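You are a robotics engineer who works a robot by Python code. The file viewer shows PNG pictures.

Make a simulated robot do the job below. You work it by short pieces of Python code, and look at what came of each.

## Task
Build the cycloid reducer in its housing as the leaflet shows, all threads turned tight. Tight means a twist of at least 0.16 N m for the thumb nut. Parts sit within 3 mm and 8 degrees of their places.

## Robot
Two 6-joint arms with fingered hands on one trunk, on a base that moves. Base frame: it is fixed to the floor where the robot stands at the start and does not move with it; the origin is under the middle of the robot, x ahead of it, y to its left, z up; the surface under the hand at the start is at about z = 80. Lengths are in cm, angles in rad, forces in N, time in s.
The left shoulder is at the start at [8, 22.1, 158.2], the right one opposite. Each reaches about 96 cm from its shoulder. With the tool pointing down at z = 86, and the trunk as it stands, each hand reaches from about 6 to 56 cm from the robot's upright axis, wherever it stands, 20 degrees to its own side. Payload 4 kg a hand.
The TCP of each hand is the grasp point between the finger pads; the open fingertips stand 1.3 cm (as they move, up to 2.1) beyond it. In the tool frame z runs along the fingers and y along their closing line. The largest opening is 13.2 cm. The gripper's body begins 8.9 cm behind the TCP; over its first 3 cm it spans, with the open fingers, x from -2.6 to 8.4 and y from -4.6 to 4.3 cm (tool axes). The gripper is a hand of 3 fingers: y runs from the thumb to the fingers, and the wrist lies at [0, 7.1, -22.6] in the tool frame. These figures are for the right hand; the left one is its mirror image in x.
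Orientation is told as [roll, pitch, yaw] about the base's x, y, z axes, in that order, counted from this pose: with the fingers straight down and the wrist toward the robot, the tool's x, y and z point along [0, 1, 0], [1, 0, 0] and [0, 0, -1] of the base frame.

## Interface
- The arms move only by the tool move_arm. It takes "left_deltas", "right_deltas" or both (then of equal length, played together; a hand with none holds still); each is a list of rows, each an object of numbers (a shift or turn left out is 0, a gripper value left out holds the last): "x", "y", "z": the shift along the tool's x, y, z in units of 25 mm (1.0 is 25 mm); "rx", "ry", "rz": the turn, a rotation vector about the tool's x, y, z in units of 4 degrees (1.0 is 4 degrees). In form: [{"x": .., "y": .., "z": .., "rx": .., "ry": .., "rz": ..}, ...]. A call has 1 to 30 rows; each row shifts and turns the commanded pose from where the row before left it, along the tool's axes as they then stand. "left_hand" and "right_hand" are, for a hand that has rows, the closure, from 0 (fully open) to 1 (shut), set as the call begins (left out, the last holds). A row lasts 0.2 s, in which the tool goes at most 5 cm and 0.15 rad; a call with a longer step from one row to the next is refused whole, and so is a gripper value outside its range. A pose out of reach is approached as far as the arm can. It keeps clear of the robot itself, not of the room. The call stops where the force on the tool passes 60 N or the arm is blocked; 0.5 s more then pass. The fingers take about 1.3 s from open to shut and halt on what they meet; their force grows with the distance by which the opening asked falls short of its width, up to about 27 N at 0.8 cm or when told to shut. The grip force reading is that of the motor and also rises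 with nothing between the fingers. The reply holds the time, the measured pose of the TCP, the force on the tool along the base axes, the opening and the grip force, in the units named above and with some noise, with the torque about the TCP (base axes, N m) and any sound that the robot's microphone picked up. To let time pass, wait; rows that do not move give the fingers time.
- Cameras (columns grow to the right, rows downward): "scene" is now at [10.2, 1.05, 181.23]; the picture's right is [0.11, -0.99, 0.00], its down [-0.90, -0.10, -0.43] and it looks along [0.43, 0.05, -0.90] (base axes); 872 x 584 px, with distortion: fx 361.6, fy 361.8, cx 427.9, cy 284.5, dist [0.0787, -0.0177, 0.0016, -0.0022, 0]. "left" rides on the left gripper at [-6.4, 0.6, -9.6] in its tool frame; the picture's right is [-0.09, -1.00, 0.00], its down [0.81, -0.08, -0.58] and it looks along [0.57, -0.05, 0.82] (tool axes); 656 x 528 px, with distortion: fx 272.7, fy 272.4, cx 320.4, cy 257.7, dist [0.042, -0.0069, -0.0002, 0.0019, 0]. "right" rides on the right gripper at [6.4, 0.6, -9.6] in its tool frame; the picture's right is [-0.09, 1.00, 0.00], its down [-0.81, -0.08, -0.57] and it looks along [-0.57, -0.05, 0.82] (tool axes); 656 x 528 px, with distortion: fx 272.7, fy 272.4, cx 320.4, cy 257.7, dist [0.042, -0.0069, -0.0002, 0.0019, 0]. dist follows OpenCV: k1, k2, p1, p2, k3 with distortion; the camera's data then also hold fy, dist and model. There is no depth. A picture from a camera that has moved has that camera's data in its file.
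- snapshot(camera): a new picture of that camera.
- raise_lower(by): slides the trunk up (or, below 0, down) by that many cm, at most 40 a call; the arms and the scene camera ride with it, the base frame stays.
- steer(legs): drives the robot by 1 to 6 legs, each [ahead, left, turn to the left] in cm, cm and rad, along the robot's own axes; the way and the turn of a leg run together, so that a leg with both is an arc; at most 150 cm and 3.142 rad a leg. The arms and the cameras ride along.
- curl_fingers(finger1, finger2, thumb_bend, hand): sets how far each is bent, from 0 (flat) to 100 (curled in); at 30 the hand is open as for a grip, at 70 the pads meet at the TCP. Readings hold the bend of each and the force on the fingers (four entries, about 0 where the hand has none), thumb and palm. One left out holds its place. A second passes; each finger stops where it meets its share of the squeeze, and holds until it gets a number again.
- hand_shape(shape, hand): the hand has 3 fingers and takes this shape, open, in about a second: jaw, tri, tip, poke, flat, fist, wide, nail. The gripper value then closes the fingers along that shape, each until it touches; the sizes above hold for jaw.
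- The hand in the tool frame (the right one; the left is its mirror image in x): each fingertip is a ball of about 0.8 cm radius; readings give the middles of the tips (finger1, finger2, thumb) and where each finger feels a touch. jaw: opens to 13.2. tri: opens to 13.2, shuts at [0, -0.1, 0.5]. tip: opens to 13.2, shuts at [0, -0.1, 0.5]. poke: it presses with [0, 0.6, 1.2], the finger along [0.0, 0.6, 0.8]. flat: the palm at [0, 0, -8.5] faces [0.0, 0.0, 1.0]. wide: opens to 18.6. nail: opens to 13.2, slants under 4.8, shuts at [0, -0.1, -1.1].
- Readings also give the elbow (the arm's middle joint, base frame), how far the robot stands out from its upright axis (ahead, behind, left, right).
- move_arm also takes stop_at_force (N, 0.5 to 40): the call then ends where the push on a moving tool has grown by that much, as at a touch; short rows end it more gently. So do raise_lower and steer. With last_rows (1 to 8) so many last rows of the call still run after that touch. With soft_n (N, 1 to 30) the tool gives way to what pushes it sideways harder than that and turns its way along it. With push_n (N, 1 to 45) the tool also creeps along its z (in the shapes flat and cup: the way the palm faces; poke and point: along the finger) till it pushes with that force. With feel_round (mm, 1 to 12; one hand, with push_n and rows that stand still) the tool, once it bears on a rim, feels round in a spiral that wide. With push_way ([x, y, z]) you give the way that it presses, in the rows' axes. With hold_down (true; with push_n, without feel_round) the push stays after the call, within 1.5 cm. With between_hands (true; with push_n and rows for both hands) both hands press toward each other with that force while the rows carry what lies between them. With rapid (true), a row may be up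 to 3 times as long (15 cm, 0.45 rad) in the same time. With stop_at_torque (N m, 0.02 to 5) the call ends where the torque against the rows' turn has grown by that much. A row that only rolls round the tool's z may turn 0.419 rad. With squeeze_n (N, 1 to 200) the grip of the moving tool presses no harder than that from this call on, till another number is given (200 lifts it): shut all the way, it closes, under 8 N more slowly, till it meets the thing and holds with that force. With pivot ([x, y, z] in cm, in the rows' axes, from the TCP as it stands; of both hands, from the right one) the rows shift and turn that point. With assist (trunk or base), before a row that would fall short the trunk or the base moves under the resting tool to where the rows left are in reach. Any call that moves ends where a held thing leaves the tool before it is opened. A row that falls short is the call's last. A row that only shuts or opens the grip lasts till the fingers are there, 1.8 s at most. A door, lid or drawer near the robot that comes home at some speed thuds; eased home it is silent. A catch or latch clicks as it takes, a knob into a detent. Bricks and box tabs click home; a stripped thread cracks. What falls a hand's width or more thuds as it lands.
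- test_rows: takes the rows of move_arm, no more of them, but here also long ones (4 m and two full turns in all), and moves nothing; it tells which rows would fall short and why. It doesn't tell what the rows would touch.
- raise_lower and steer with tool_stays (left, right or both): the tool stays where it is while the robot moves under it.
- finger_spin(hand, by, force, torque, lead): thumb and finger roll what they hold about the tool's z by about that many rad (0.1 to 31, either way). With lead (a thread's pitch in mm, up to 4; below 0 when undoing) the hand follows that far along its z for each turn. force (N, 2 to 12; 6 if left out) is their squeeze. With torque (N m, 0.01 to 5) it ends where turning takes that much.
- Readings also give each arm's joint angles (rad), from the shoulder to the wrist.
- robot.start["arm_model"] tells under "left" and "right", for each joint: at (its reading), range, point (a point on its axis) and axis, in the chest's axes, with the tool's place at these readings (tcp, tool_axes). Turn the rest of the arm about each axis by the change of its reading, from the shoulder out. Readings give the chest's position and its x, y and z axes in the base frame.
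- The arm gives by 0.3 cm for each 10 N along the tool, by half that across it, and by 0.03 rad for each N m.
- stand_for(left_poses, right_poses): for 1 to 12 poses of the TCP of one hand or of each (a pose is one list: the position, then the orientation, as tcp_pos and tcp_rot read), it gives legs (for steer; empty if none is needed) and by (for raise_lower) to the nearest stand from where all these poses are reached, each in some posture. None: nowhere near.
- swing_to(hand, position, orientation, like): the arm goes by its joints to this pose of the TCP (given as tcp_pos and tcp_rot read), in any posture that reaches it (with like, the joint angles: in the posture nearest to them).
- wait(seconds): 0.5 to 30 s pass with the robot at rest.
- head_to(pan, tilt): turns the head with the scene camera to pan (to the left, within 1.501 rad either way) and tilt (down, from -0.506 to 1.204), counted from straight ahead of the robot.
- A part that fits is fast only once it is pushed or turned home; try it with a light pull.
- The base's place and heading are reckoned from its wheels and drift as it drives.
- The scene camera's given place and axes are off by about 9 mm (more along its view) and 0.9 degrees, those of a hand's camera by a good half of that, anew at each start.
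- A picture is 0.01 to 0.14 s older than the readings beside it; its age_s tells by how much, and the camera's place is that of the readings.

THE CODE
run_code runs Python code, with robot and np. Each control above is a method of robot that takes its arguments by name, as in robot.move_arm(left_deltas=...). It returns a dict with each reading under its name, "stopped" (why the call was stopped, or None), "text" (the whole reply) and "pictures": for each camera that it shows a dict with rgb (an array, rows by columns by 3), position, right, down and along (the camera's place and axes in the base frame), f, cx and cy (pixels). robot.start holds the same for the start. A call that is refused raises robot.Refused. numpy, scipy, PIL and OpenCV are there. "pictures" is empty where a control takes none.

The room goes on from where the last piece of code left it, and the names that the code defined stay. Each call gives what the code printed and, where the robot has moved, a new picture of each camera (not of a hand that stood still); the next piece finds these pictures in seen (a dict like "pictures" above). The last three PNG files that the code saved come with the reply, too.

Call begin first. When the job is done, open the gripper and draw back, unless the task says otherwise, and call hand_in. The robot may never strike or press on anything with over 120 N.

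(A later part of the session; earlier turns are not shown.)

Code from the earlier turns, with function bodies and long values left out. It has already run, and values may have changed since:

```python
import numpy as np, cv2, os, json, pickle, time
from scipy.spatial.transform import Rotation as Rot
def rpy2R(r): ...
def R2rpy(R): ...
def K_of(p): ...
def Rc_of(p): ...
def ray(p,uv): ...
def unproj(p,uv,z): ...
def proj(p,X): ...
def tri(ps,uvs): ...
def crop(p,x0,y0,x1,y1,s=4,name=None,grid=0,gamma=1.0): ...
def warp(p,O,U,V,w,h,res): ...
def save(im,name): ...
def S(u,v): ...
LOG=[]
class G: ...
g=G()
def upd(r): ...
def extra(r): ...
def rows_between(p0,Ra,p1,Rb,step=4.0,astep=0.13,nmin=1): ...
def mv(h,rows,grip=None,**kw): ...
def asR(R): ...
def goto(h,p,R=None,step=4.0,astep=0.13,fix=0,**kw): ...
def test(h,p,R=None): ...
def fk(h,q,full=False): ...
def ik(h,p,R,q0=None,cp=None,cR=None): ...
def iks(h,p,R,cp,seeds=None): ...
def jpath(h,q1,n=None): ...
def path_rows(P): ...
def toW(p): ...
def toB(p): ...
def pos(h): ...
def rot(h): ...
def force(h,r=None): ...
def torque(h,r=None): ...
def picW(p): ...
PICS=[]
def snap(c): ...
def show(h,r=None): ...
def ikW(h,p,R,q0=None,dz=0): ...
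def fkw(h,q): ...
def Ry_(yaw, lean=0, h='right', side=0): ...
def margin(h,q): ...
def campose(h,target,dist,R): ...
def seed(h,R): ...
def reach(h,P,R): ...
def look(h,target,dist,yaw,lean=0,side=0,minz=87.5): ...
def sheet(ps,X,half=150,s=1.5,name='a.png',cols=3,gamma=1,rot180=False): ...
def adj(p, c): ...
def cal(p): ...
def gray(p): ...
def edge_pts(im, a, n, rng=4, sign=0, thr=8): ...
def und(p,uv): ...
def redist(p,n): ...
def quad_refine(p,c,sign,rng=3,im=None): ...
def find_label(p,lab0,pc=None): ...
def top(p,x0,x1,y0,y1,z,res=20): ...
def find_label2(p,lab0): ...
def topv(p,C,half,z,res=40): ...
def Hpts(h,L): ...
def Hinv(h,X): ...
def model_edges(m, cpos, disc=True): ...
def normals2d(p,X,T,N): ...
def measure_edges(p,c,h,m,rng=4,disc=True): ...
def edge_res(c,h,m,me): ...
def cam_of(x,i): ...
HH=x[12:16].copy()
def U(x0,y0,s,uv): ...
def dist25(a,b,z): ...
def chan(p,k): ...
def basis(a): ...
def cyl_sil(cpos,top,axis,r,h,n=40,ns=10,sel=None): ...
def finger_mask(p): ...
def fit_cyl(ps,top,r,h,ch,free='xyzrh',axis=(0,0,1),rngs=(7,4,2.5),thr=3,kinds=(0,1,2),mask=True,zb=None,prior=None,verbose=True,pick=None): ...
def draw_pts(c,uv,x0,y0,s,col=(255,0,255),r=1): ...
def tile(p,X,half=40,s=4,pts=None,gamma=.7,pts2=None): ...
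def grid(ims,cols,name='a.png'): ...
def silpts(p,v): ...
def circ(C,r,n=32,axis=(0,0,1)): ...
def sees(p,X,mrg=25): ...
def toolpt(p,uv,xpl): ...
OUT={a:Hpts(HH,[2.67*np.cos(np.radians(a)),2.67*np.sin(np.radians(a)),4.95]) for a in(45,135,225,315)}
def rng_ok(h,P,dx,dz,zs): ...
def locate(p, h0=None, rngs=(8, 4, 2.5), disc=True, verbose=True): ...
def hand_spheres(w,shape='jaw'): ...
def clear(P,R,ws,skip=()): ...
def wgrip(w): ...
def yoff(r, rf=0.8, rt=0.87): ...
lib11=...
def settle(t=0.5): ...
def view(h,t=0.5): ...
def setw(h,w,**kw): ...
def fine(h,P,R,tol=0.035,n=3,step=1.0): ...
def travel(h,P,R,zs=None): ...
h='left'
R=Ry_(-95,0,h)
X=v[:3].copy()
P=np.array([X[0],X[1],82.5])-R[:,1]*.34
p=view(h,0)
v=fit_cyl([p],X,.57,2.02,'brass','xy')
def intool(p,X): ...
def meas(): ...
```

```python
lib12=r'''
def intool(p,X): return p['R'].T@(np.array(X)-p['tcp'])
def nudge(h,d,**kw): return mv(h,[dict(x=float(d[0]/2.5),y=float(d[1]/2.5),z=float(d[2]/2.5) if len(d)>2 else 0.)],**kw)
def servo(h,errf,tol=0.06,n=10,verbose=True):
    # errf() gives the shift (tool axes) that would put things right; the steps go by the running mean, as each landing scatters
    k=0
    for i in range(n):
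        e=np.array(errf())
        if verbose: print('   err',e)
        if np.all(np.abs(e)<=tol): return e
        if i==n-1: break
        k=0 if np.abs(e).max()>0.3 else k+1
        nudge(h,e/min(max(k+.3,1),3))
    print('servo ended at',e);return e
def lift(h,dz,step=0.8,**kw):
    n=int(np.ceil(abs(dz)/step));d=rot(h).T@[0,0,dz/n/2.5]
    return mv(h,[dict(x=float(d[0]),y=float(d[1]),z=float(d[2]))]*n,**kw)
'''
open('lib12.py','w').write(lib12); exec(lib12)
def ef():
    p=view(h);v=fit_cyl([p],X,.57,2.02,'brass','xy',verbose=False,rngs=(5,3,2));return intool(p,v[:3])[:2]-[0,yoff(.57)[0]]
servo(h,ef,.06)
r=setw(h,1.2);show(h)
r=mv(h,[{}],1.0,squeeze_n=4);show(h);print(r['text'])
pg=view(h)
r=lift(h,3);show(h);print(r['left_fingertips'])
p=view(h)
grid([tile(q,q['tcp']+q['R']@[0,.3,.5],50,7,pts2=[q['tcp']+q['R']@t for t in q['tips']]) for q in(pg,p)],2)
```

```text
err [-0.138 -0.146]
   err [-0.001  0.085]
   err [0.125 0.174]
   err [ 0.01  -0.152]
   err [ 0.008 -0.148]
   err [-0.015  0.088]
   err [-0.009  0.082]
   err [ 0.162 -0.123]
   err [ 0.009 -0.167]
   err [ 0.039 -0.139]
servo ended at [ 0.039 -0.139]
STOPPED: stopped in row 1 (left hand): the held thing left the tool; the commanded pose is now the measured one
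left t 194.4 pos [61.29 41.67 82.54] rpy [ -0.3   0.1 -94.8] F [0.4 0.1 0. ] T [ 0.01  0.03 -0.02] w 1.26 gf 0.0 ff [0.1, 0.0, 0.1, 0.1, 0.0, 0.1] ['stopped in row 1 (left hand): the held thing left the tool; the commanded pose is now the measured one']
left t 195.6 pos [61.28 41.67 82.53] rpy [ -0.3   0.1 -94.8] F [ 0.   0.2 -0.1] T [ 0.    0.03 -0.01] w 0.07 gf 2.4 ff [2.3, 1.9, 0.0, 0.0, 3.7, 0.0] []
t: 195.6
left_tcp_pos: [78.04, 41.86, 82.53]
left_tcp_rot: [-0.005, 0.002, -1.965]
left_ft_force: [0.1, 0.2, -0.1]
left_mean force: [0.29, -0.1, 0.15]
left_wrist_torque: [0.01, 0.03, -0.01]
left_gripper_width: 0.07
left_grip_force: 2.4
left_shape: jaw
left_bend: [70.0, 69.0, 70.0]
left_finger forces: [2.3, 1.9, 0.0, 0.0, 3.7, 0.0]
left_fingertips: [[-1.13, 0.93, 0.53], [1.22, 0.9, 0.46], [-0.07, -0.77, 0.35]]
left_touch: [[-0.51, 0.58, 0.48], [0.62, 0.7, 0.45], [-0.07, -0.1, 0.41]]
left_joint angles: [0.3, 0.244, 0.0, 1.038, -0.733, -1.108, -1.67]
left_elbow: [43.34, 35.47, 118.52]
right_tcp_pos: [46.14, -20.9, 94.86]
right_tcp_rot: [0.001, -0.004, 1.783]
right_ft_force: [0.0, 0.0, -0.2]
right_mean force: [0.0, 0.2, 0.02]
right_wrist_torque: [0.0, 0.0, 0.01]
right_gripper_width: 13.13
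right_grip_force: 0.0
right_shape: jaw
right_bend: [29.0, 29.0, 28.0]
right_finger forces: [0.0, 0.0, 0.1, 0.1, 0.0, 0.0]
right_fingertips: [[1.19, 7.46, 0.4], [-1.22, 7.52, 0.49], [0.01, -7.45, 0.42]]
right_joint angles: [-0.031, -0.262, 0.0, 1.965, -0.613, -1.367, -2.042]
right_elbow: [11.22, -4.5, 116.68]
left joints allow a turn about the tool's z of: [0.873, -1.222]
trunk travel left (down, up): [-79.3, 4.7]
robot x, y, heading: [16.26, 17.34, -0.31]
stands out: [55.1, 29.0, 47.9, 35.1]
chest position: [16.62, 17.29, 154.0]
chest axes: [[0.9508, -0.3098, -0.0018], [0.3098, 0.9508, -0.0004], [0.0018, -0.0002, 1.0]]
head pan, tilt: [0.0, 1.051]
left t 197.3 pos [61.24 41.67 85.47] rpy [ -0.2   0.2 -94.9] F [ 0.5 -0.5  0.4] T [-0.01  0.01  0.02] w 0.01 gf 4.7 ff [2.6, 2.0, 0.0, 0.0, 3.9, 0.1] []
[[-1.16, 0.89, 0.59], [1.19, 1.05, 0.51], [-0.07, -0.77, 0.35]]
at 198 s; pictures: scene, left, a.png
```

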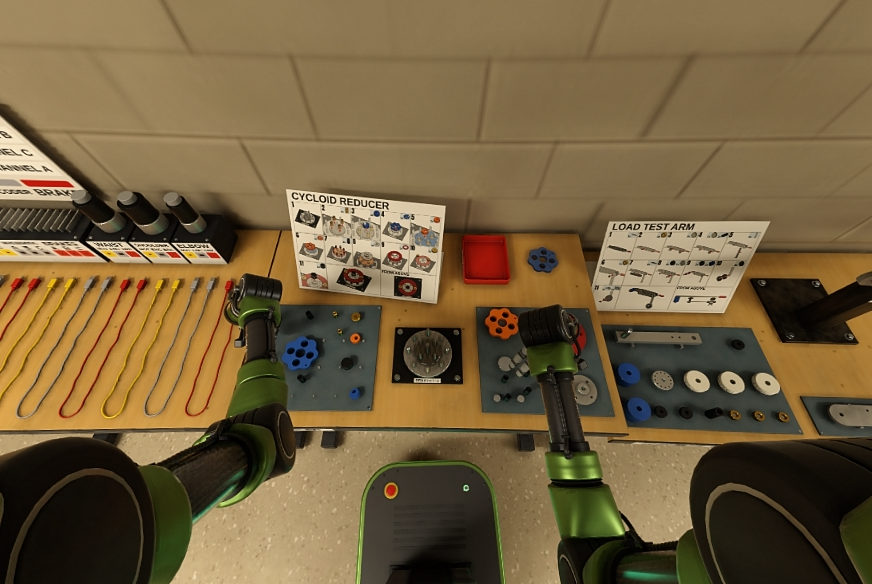

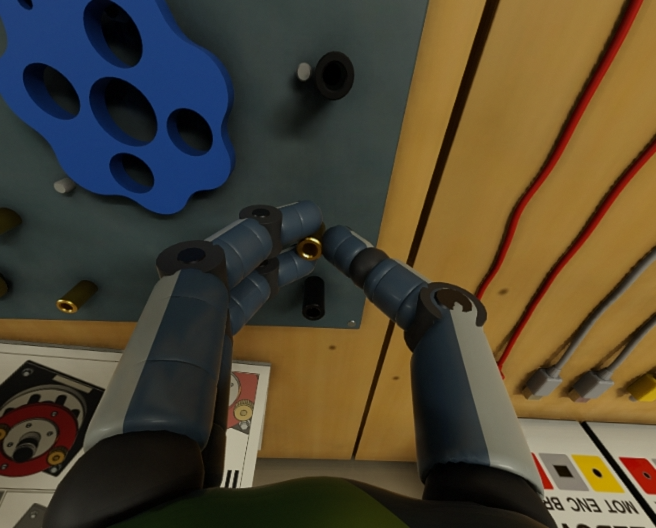

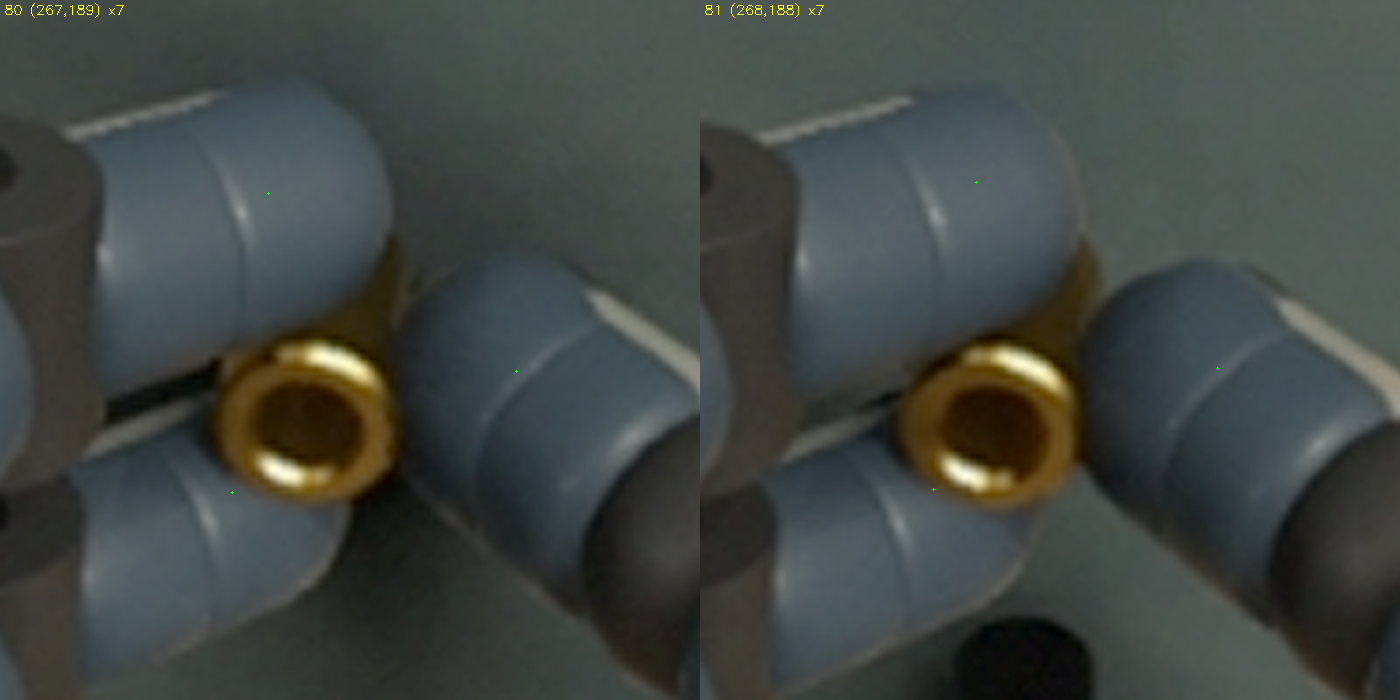

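```python
for r in LOG[-42:-5:2]: print(r['t'],np.round(toW(r['left_tcp_pos']),2),r['left_joint angles'],r['chest position'],r['chest axes'][0])
lift(h,4)
out=[]
for i in range(16):
    r=nudge(h,[0,.04 if i<8 else -.04]);r=settle();out.append(pos(h));print(pos(h),r['left_joint angles'],r['chest position'],r['chest axes'][0])
```

```text
175.2 [61.27 41.48 82.43] [0.297, 0.244, 0.0, 1.035, -0.735, -1.11, -1.667] [16.62, 17.29, 154.0] [0.9508, -0.3098, -0.0017]
176.3 [61.37 41.54 82.43] [0.298, 0.246, 0.0, 1.035, -0.735, -1.108, -1.669] [16.62, 17.29, 154.0] [0.9508, -0.3098, -0.0017]
177.1 [61.38 41.56 82.43] [0.298, 0.246, 0.0, 1.035, -0.735, -1.108, -1.669] [16.62, 17.29, 154.0] [0.9508, -0.3098, -0.0017]
178.5 [61.35 41.51 82.46] [0.298, 0.244, 0.0, 1.038, -0.735, -1.11, -1.67] [16.62, 17.29, 154.0] [0.9508, -0.3098, -0.0017]
179.7 [61.54 41.54 82.4 ] [0.297, 0.25, 0.0, 1.031, -0.735, -1.11, -1.667] [16.62, 17.29, 154.0] [0.9508, -0.3098, -0.0018]
180.8 [61.57 41.51 82.5 ] [0.293, 0.251, 0.0, 1.03, -0.735, -1.112, -1.665] [16.62, 17.29, 154.0] [0.9508, -0.3098, -0.0017]
181.7 [61.44 41.4  82.6 ] [0.295, 0.248, 0.0, 1.035, -0.735, -1.112, -1.667] [16.62, 17.28, 154.0] [0.9508, -0.3098, -0.0017]
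182.7 [61.42 41.51 82.47] [0.297, 0.246, 0.0, 1.035, -0.735, -1.11, -1.667] [16.62, 17.28, 154.0] [0.9508, -0.3098, -0.0017]
183.4 [61.41 41.52 82.46] [0.297, 0.246, 0.0, 1.035, -0.735, -1.11, -1.667] [16.62, 17.29, 154.0] [0.9508, -0.3098, -0.0017]
184.4 [61.42 41.52 82.46] [0.297, 0.246, 0.0, 1.035, -0.735, -1.11, -1.667] [16.62, 17.29, 154.0] [0.9508, -0.3098, -0.0017]
185.6 [61.34 41.67 82.48] [0.3, 0.243, 0.0, 1.038, -0.733, -1.108, -1.672] [16.62, 17.28, 154.0] [0.9508, -0.3098, -0.0017]
186.3 [61.33 41.6  82.5 ] [0.298, 0.241, 0.0, 1.042, -0.733, -1.11, -1.67] [16.62, 17.29, 154.0] [0.9508, -0.3098, -0.0017]
187.2 [61.19 41.4  82.45] [0.297, 0.241, 0.0, 1.044, -0.733, -1.112, -1.67] [16.62, 17.29, 154.0] [0.9508, -0.3098, -0.0017]
188.0 [61.19 41.41 82.45] [0.297, 0.241, 0.0, 1.044, -0.733, -1.112, -1.67] [16.62, 17.29, 154.0] [0.9508, -0.3098, -0.0017]
189.0 [61.34 41.7  82.48] [0.3, 0.241, 0.0, 1.044, -0.733, -1.11, -1.672] [16.62, 17.28, 154.0] [0.9508, -0.3098, -0.0017]
189.7 [61.34 41.7  82.47] [0.3, 0.241, 0.0, 1.044, -0.733, -1.11, -1.672] [16.62, 17.29, 154.0] [0.9508, -0.3098, -0.0017]
190.8 [61.16 41.46 82.46] [0.298, 0.241, 0.0, 1.04, -0.735, -1.11, -1.669] [16.62, 17.29, 154.0] [0.9508, -0.3098, -0.0017]
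191.7 [61.31 41.47 82.51] [0.298, 0.244, 0.0, 1.037, -0.735, -1.108, -1.669] [16.62, 17.29, 154.0] [0.9508, -0.3098, -0.0017]
192.4 [61.29 41.52 82.53] [0.3, 0.244, 0.0, 1.038, -0.735, -1.108, -1.67] [16.62, 17.29, 154.0] [0.9508, -0.3098, -0.0017]
[61.341 41.503 89.5  ] [0.298, 0.182, 0.0, 1.335, -0.675, -1.288, -1.833] [16.62, 17.29, 154.0] [0.9508, -0.3098, -0.0017]
[61.308 41.608 89.43 ] [0.297, 0.18, 0.0, 1.337, -0.675, -1.29, -1.833] [16.61, 17.29, 154.0] [0.9508, -0.3098, -0.0017]
[61.308 41.608 89.43 ] [0.297, 0.18, 0.0, 1.337, -0.675, -1.29, -1.833] [16.61, 17.29, 154.0] [0.9508, -0.3098, -0.0017]
[61.306 41.45  89.41 ] [0.295, 0.18, 0.0, 1.339, -0.675, -1.292, -1.831] [16.61, 17.29, 154.0] [0.9508, -0.3098, -0.0017]
[61.303 41.46  89.41 ] [0.295, 0.18, 0.0, 1.339, -0.675, -1.292, -1.831] [16.61, 17.29, 154.0] [0.9508, -0.3098, -0.0017]
[61.226 41.372 89.41 ] [0.293, 0.178, 0.0, 1.335, -0.675, -1.29, -1.827] [16.61, 17.29, 154.0] [0.9508, -0.3098, -0.0017]
[61.236 41.375 89.41 ] [0.293, 0.18, 0.0, 1.335, -0.675, -1.29, -1.827] [16.61, 17.29, 154.0] [0.9508, -0.3098, -0.0017]
[61.231 41.29  89.48 ] [0.293, 0.178, 0.0, 1.337, -0.675, -1.292, -1.827] [16.61, 17.29, 154.0] [0.9508, -0.3098, -0.0017]
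[61.228 41.299 89.48 ] [0.293, 0.178, 0.0, 1.337, -0.675, -1.292, -1.827] [16.61, 17.29, 154.0] [0.9508, -0.3098, -0.0017]
[61.229 41.331 89.5  ] [0.293, 0.178, 0.0, 1.339, -0.675, -1.292, -1.829] [16.61, 17.29, 154.0] [0.9508, -0.3098, -0.0017]
[61.252 41.422 89.48 ] [0.293, 0.178, 0.0, 1.339, -0.675, -1.292, -1.829] [16.61, 17.29, 154.0] [0.9508, -0.3098, -0.0017]
[61.183 41.505 89.47 ] [0.297, 0.18, 0.0, 1.337, -0.675, -1.29, -1.831] [16.61, 17.29, 154.0] [0.9508, -0.3098, -0.0017]
[61.174 41.502 89.47 ] [0.297, 0.18, 0.0, 1.337, -0.675, -1.29, -1.831] [16.61, 17.29, 154.0] [0.9508, -0.3098, -0.0017]
[61.41  41.452 89.52 ] [0.297, 0.182, 0.0, 1.335, -0.675, -1.29, -1.831] [16.61, 17.29, 154.0] [0.9508, -0.3098, -0.0017]
[61.41  41.452 89.52 ] [0.297, 0.182, 0.0, 1.335, -0.675, -1.29, -1.831] [16.61, 17.29, 154.0] [0.9508, -0.3098, -0.0017]
[61.401 41.481 89.53 ] [0.297, 0.182, 0.0, 1.335, -0.675, -1.29, -1.833] [16.61, 17.29, 154.0] [0.9508, -0.3098, -0.0017]
at 213 s; pictures: scene, left
```

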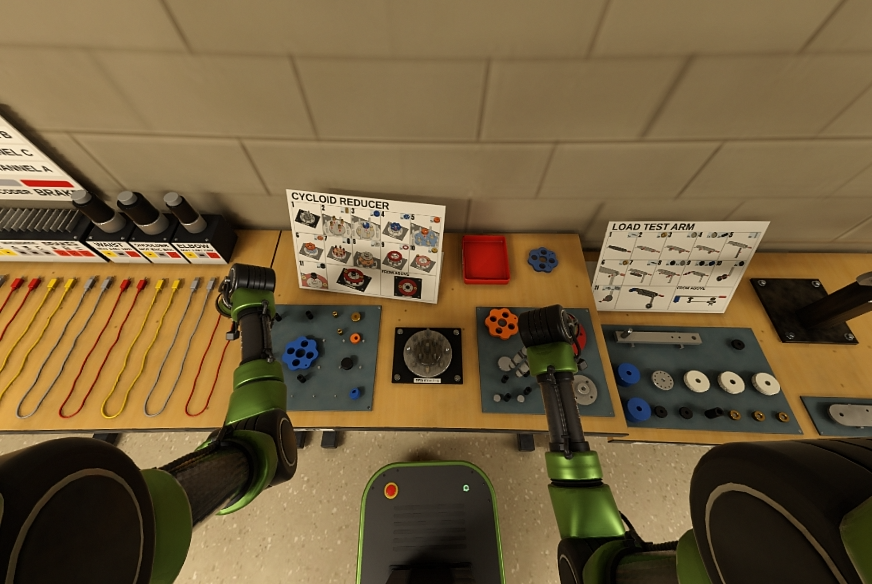

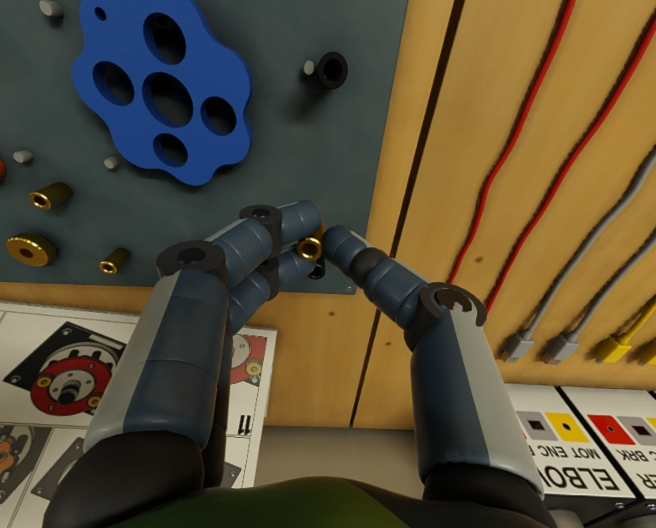

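```python
TG=HH[:3]+[0,0,6]
for yaw in(130,150,165,180):
    for lean in(30,40):
        R=Ry_(yaw,lean);P=campose('right',TG,22,R);print(yaw,lean,P,round(reach('right',P,R),2),P+R@[6.4,.6,-9.6],P+R@[0,7.1,-22.6],(P+R@[8.4,0,-9])[2])
```

```text
130 30 [47.776 -7.194 91.183] 0.69 [ 39.467 -13.382  96.297] [ 34.556  -9.018 110.755] 94.77688953866941
130 40 [47.323 -7.574 89.462] 0.67 [ 38.454 -14.232  92.702] [ 31.631 -11.473 106.774] 90.95673026458374
150 30 [50.202 -9.456 91.183] 0.69 [ 44.511 -18.113  96.297] [ 38.403 -15.692 110.755] 94.77688953866941
150 40 [49.906 -9.969 89.462] 0.7 [ 43.85  -19.258  92.702] [ 36.494 -18.999 106.774] 90.95673026458374
165 30 [ 52.453 -10.53   91.183] 0.35 [ 49.196 -20.365  96.297] [ 42.67  -19.607 110.755] 94.77688953866941
165 40 [ 52.3   -11.101  89.462] -1 [ 48.854 -21.642  92.702] [ 41.682 -23.296 106.774] 90.95673026458374
180 30 [ 54.905 -10.984  91.183] -1 [ 54.305 -21.327  96.297] [ 47.805 -22.284 110.755] 94.77688953866941
180 40 [ 54.905 -11.576  89.462] -1 [ 54.305 -22.649  92.702] [ 47.805 -26.103 106.774] 90.95673026458374
at 213 s; pictures: none, as the robot has not moved
```

```python
Ro=Ry_(150,40);Po=campose('right',TG,23,Ro)
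goto('right',[46,-18,94],Ry_(140,20));goto('right',Po,Ro,step=2);show('right')
R=Ry_(-125,0,h);tg=OUT[315]
P=tg+[0,0,1.9+0.8]-R[:,1]*.35
travel(h,P,R,91.5);show(h)
pl=locate(view(h) and PICS[-1]);pr=locate(snap('right'))
S0=pl['fromarm'](pl['tcp']+pl['R']@[0,.55,-.1])
grid([tile(pl,S0,60,6,pts2=[tg]),tile(pr,S0-[0,0,1.5],60,6,pts2=[tg,S0])],2)
```

```text
right t 215.8 pos [ 49.54 -10.64  89.74] rpy [-40.2  -0.1 150.3] F [ 0.8  0.2 -1. ] T [0.02 0.05 0.02] w 13.13 gf 0.1 ff [0.1, 0.0, 0.0, 0.0, 0.0, 0.0] []
left t 221.1 pos [57.53 -3.1  88.62] rpy [   0.    -0.2 -124.9] F [-0.   0.4  0.7] T [ 0.   -0.04 -0.01] w 0.01 gf 4.1 ff [2.6, 2.3, 0.0, 0.1, 3.8, 0.0] []
view 82 left n 103 rms 0.20 shift at pins [ 0.025  0.062 -0.102] turn [ 0.042 -0.154  0.032]
view 83 right n 60 rms 0.29 shift at pins [-0.021 -0.074 -0.091] turn [-0.369  0.542 -0.249]
at 222 s; pictures: scene, right, left, a.png
```

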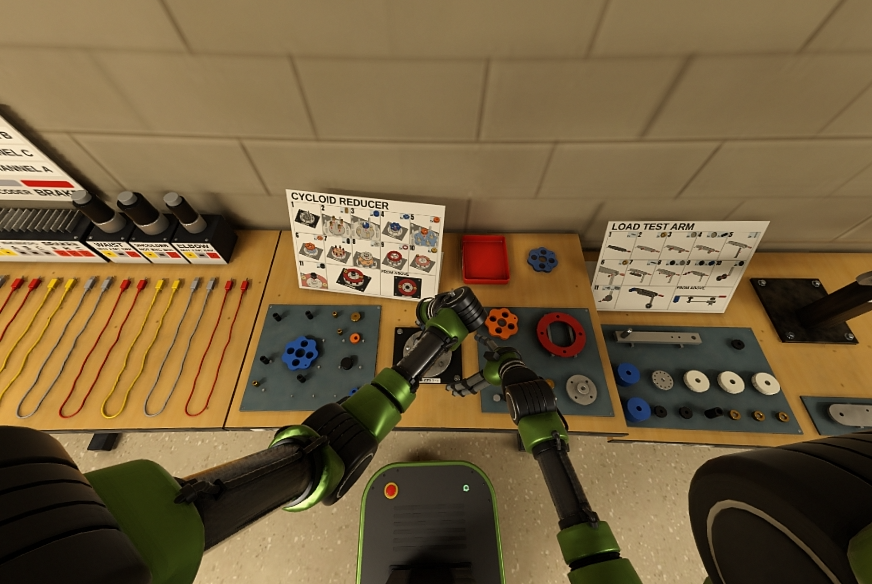

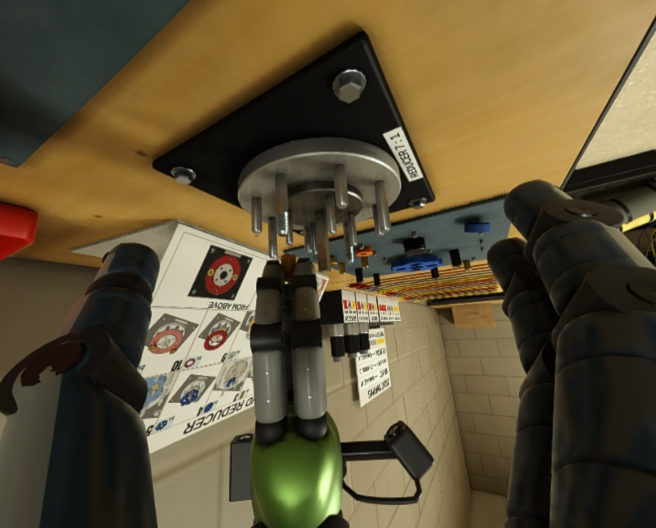

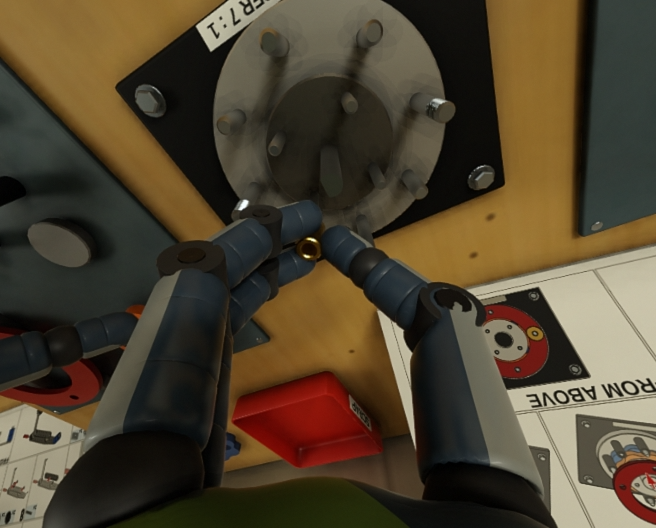

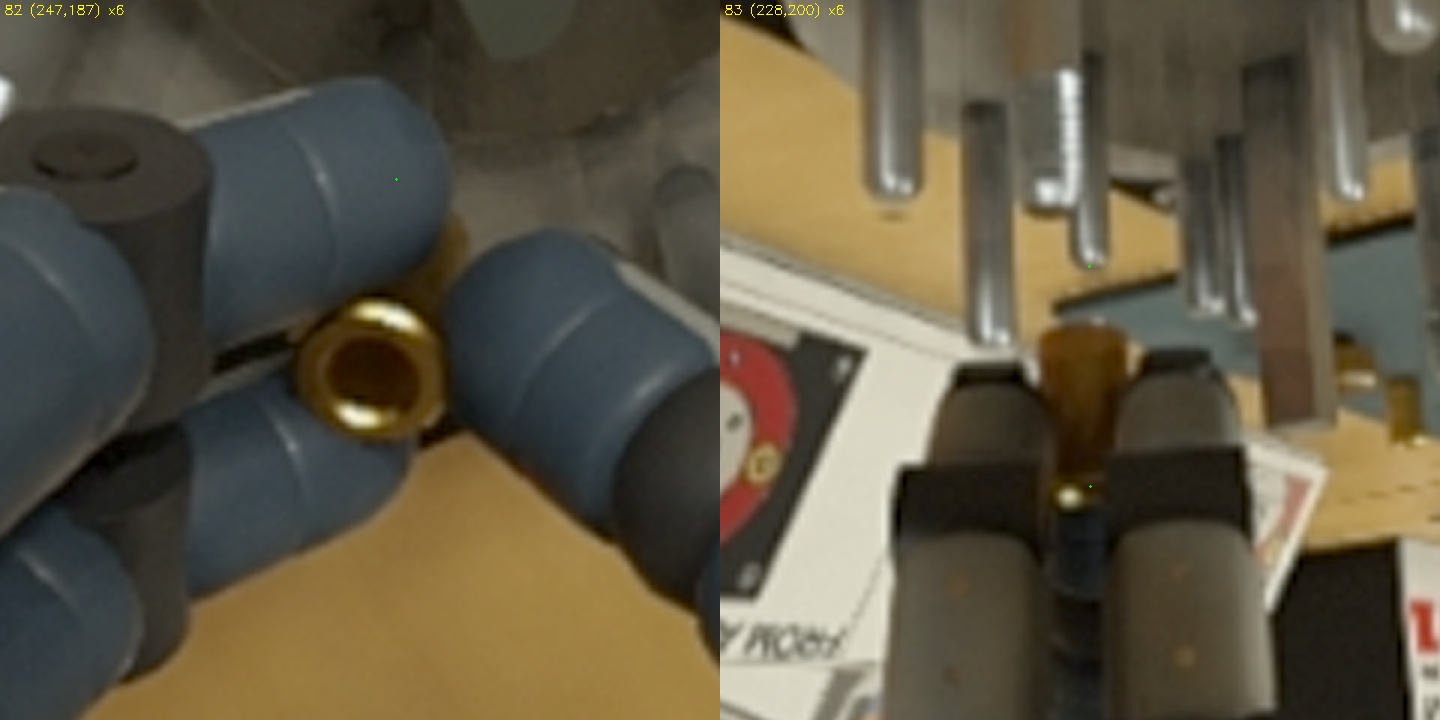

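```python
lib13=r'''
def held_fit(pl,po,top_t,r,hh,ch,ax_t=(0,0,-1),verbose=True,free='xyzab',cho=None,low=0.55):
    # pl: the holding hand's located picture, po: the observer's (or None)
    S0=pl['fromarm'](pl['tcp']+pl['R']@np.array(top_t));ax=pl['R']@np.array(ax_t,float)
    ty=pl['R'][:,1]
    def pick(p,P,N,Kd):
        depth=(S0-P)@ax/np.linalg.norm(ax)
        if p['cam']==pl['cam']: return (Kd==0)|((N@ty<-0.75)&(depth>0.6))
        return depth>hh-low
    pl=dict(pl);ps=[pl]
    pl['ch_x']=chan(pl,ch)
    if po is not None:
        po=dict(po);po['ch_x']=chan(po,cho or ('dark' if ch=='brass' else ch));ps.append(po)
    pr={'x':.2,'y':.3,'z':.1,'a':.05,'b':.05,'r':.05,'h':.1}
    v=fit_cyl(ps,S0,r,hh,'x',free,axis=ax,rngs=(4,3,2),mask=False,pick=pick,prior=[pr[c] for c in free],verbose=verbose)
    a=np.array([v[5],v[6],1]);a/=np.linalg.norm(a)
    tt=intool(pl,pl['toarm'](v[:3]));bt=intool(pl,pl['toarm'](v[:3]-a*v[4]))
    if verbose: print('  tool: top',tt,'bottom',bt,'tilt',np.degrees((bt-tt)[:2]/hh))
    return v,tt,bt
_chan=chan
def chan(p,k):
    if k=='dark':
        if 'ch_dark' not in p: p['ch_dark']=-(p['rgb'][...,2].astype(float)+.3*p['rgb'][...,1])
        return p['ch_dark']
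    return _chan(p,k)
'''
open('lib13.py','w').write(lib13); exec(lib13)
v,tt,bt=held_fit(pl,pr,[0,.55,-.1],.57,2.02,'brass',ax_t=(0,.1,-1))
grid([tile(pl,S0,35,10,silpts(pl,v),pts2=[tg]),tile(pr,S0-[0,0,1.5],35,10,silpts(pr,v),pts2=[tg,S0])],2)
```

```text
top [57.242 -3.57  88.852] r 0.570 h 2.02 zb 86.83 tilt [-2.522 -3.859] [(32, 0.38), (24, 0.11)]
  tool: top [ 0.048  0.5   -0.162] bottom [0.047 0.328 1.851] tilt [-0.04  -4.887]
at 222 s; pictures: a.png
```

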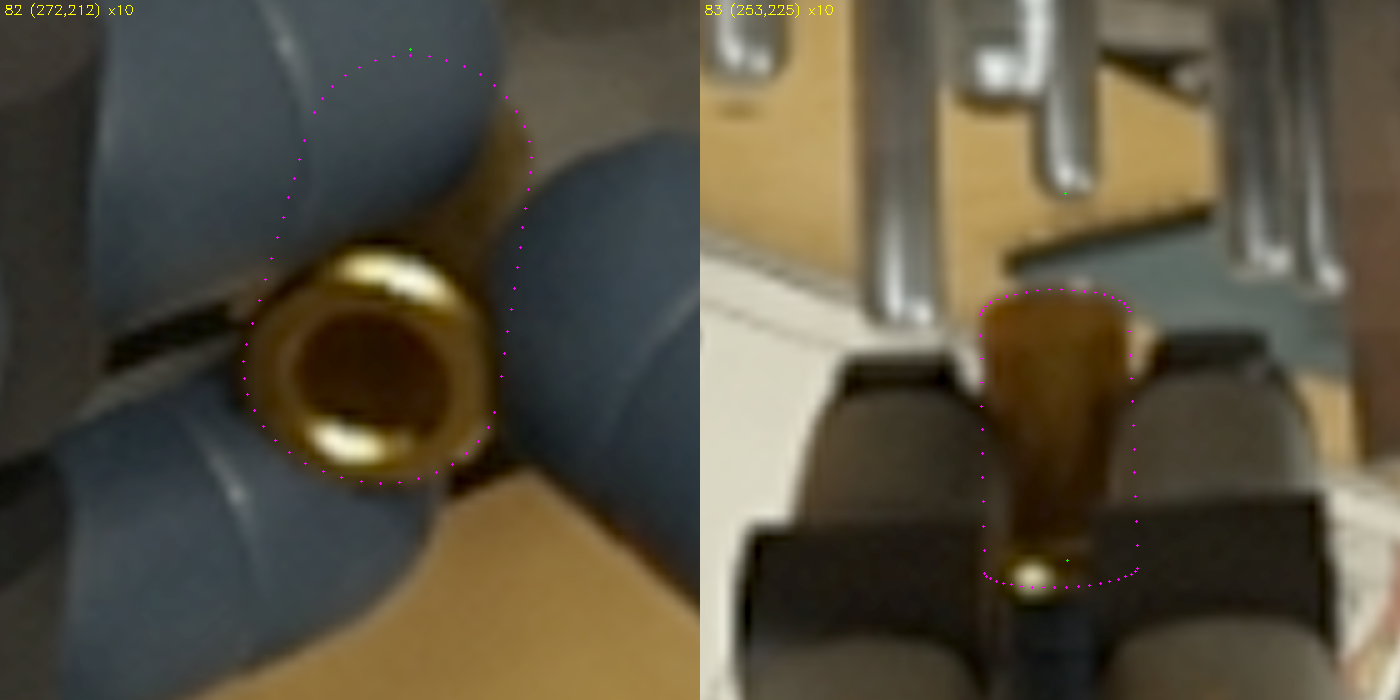

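```python
lib14=r'''
def upright(R,ax_t):
    # turns R as little as it can so that the tool vector ax_t points straight down
    a=R@np.array(ax_t,float);a/=np.linalg.norm(a);c=np.cross(a,[0,0,-1.]);s=np.linalg.norm(c)
    return R if s<1e-6 else Rot.from_rotvec(c/s*np.arcsin(s)).as_matrix()@R
def where(h,bt,t=0.5,disc=True):
    settle(t);p=locate(snap(h),rngs=(5,3,2),verbose=False,disc=disc);g.last=p
    return p['fromarm'](p['tcp']+p['R']@np.array(bt))
def align(h,bt,tg,tol=.06,ztol=.15,n=12,verbose=False,disc=True):
    def ef():
        e=np.array(tg)-where(h,bt,disc=disc);return g.last['R'].T@e
    e=servo(h,ef,np.array([tol,tol,ztol]),n,verbose);print('aligned',e,'edges',g.last['nedge'],'rms %.2f'%g.last['rms']);return e
def down(h,d,step=.1,f=2.0,**kw):
    n=int(np.ceil(d/step-1e-9));v=rot(h).T@[0,0,-d/n/2.5]
    if f: kw['stop_at_force']=f
    return mv(h,[dict(x=float(v[0]),y=float(v[1]),z=float(v[2]))]*n,**kw)
def both(h,X,half=45,s=7,pts=None,pts2=None,name='a.png'):
    o='right' if h=='left' else 'left'
    a=locate(snap(h),rngs=(5,3,2),verbose=False);b=locate(snap(o),rngs=(5,3,2),verbose=False)
    ims=[tile(a,X,half,s,pts,pts2=pts2),tile(b,X,half,s,pts,pts2=pts2)[::-1,::-1]]
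    if name: grid(ims,2,name)
    return a,b,ims
'''
open('lib14.py','w').write(lib14); exec(lib14)
tt=np.array([.048,.52,-.162])
R=upright(Ry_(-125,0,h),bt-tt);print(np.degrees(R2rpy(R)))
goto(h,tg+[0,0,.45]-R@bt,R,step=.5)
align(h,bt,tg+[0,0,.35],verbose=True);show(h)
a,b,_=both(h,tg,pts2=[tg],pts=circ(where(h,bt),.57))
```

```text
[   0.03    -5.46  -125.001]
   err [-0.089 -0.073  0.219]
   err [-0.002  0.077  0.024]
   err [0.215 0.03  0.002]
   err [ 0.11   0.059 -0.115]
   err [ 0.047 -0.153 -0.119]
   err [ 0.073 -0.109 -0.088]
   err [ 0.042 -0.088  0.114]
   err [ 0.048 -0.077  0.116]
   err [-0.026  0.213 -0.234]
   err [-0.048 -0.034  0.107]
aligned [-0.048 -0.034  0.107] edges 109 rms 0.32
left t 232.0 pos [57.58 -3.02 88.01] rpy [   0.1   -5.2 -125.4] F [ 0.  -1.   0.3] T [-0.01 -0.    0.  ] w 0.01 gf 4.3 ff [2.6, 2.3, 0.1, 0.0, 3.7, 0.1] []
at 232 s; pictures: scene, left, a.png
```

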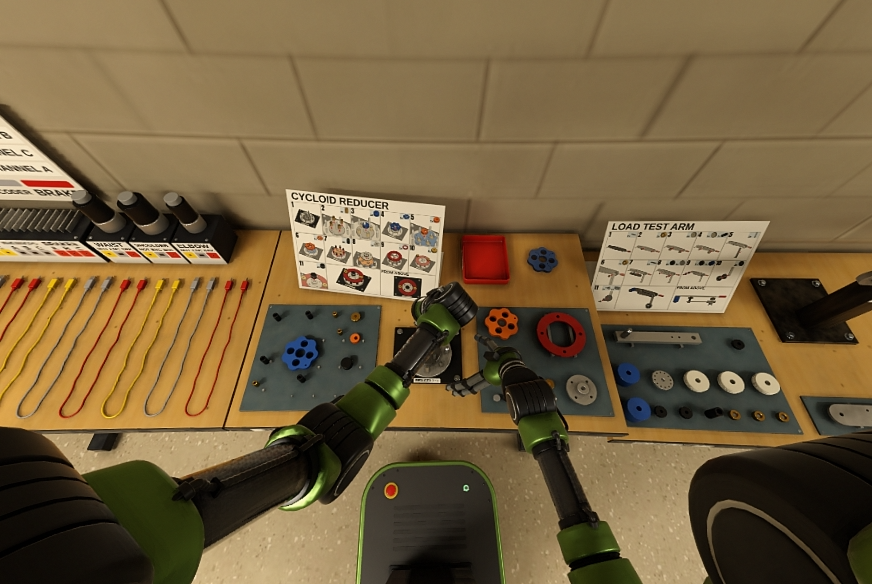

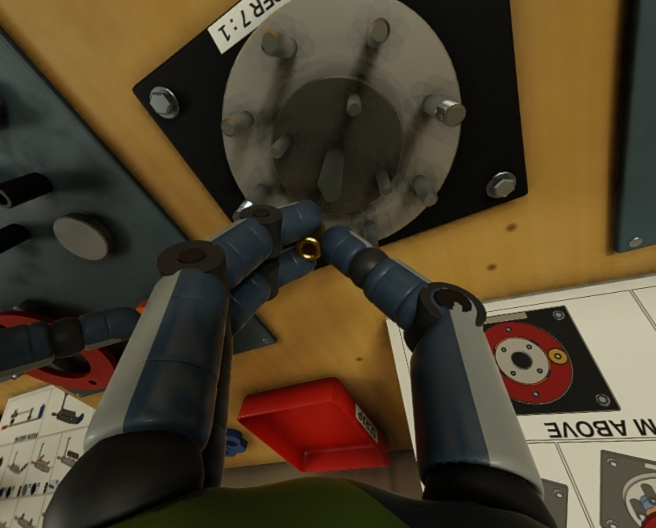

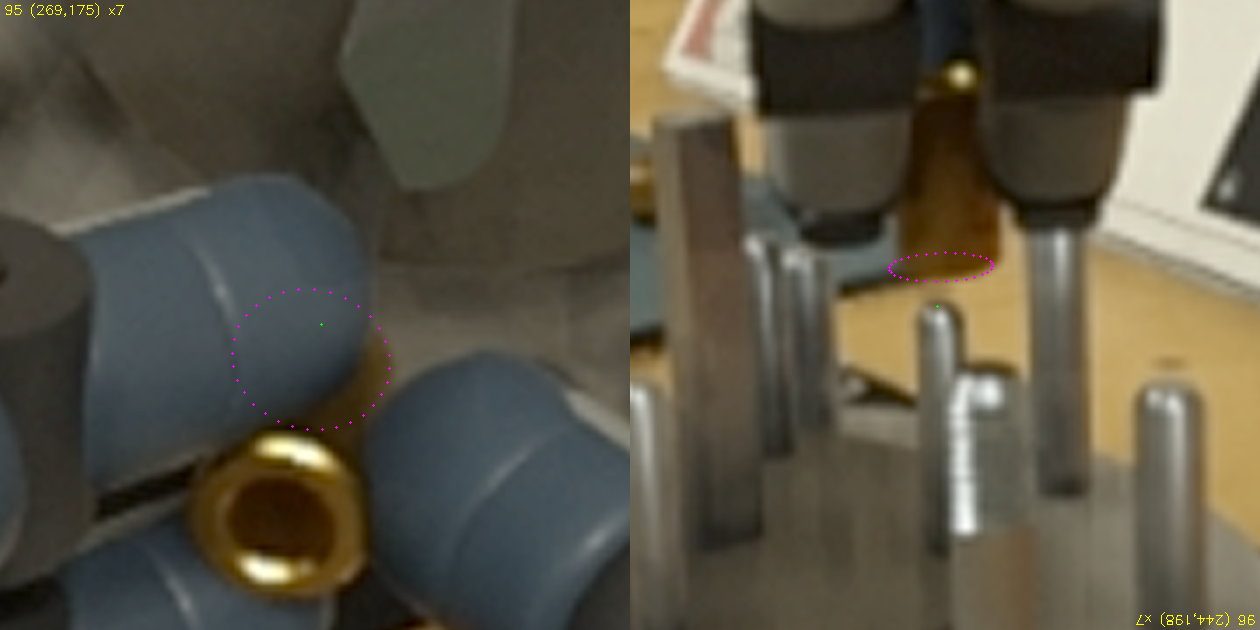

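```python
nudge(h,[-.06,0,0]);z0=pos(h)[2]
r=down(h,1.7,.1,2.0);show(h);print(z0-pos(h)[2])
a,b,_=both(h,tg,pts2=[tg],pts=circ(where(h,bt),.57));show(h)
```

```text
STOPPED: stopped in row 17 (left hand): the force on the tool changed by as much as was asked; the commanded pose now lies on the row's line, as far along as the tool got
left t 236.7 pos [57.62 -2.95 86.49] rpy [   0.1   -5.3 -125.4] F [-1.6  0.8  0.1] T [-0.01 -0.    0.02] w 0.01 gf 4.2 ff [4.3, 2.1, 0.0, 0.1, 3.6, 0.1] ["stopped in row 17 (left hand): the force on the tool changed by as much as was asked; the commanded pose now lies on the row's line, as far along as the tool got"]
1.5200000000000102
left t 237.2 pos [57.61 -2.96 86.5 ] rpy [   0.1   -5.2 -125.4] F [-2.   1.6  0.8] T [-0.01 -0.   -0.01] w 0.01 gf 2.7 ff [3.8, 2.1, 0.0, 0.0, 3.2, 0.0] []
at 237 s; pictures: scene, left, a.png
```

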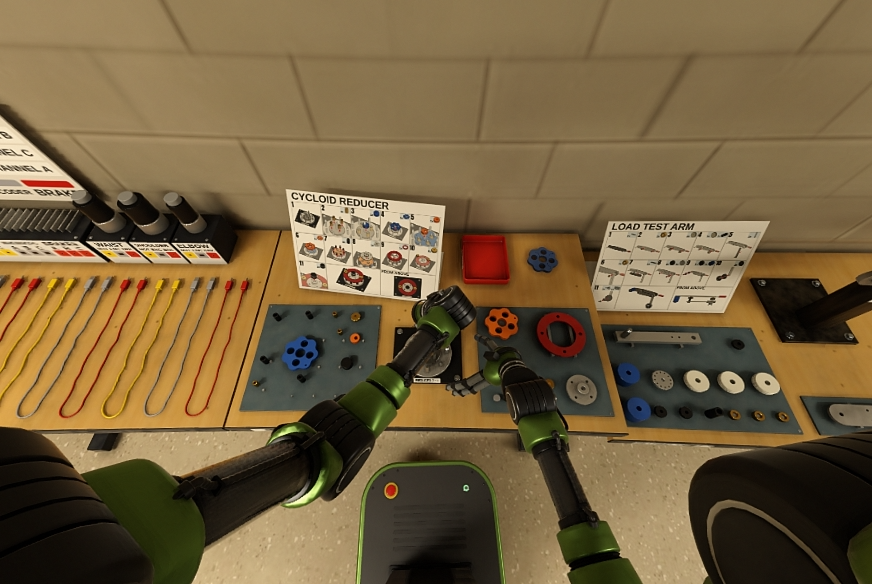

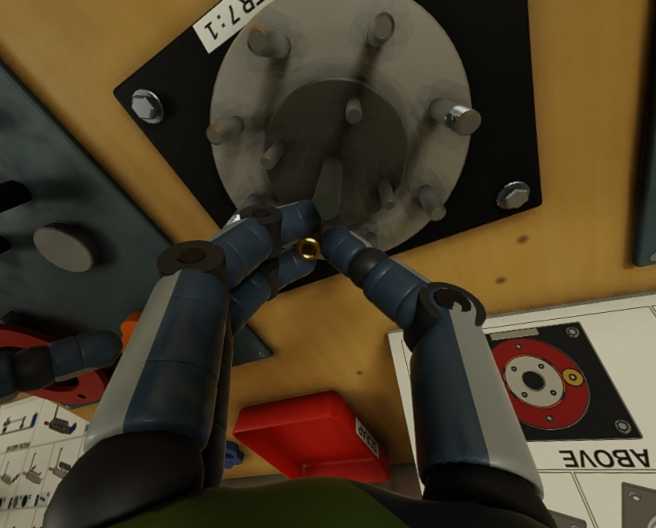

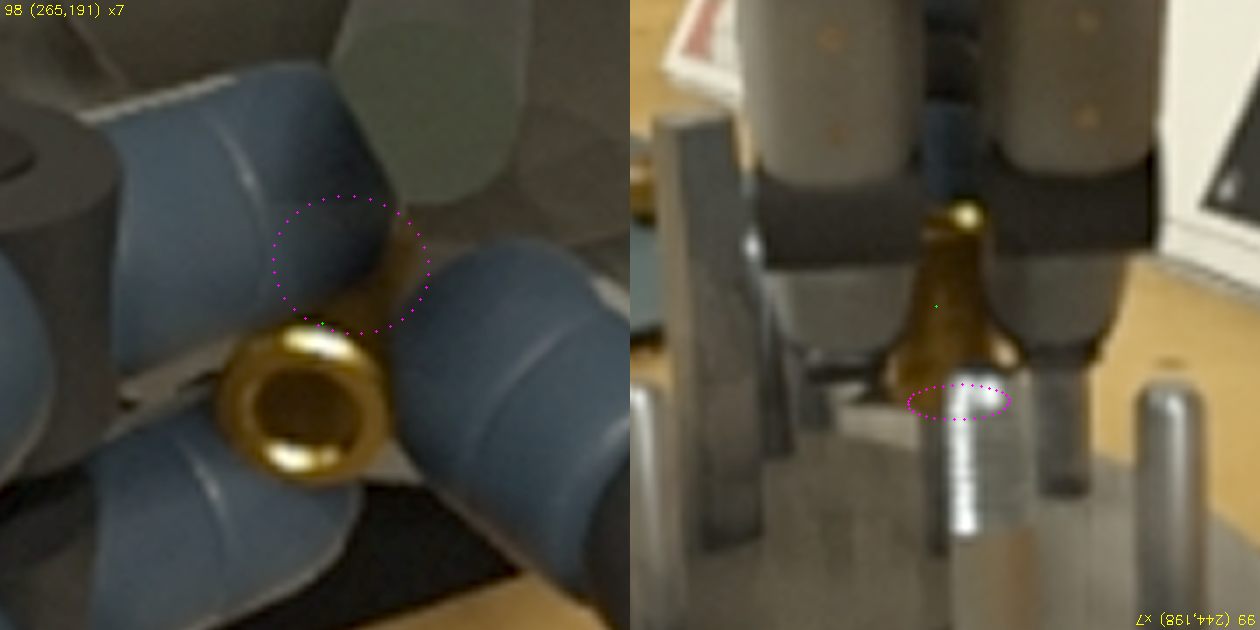

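```python
nudge(h,[-.15,0,0]);show(h)
r=setw(h,1.6);show(h);settle()
lift(h,4.5,1.0);show(h)
seat=Hpts(HH,[1.888,-1.888,1.8+2.02])
a,b,_=both(h,seat,60,5,pts=circ(seat,.57))
```

```text
left t 237.8 pos [57.36 -2.84 86.51] rpy [   0.2   -5.2 -125.4] F [ 0.1  0.1 -0.6] T [ 0.01 -0.02 -0.01] w 0.01 gf 3.6 ff [2.9, 2.8, 0.1, 0.0, 3.1, 0.1] []
left t 238.7 pos [57.33 -2.83 86.51] rpy [   0.1   -5.2 -125.4] F [-0.6 -0.3  0.4] T [ 0.01 -0.02  0.03] w 1.7 gf 0.1 ff [0.1, 0.1, 0.0, 0.0, 0.0, 0.1] []
left t 240.7 pos [57.43 -2.77 91.01] rpy [   0.2   -5.2 -125.4] F [ 0.3 -0.   0.6] T [ 0.01 -0.01  0.  ] w 1.72 gf 0.0 ff [0.1, 0.0, 0.1, 0.0, 0.1, 0.1] []
at 241 s; pictures: scene, left, a.png
```

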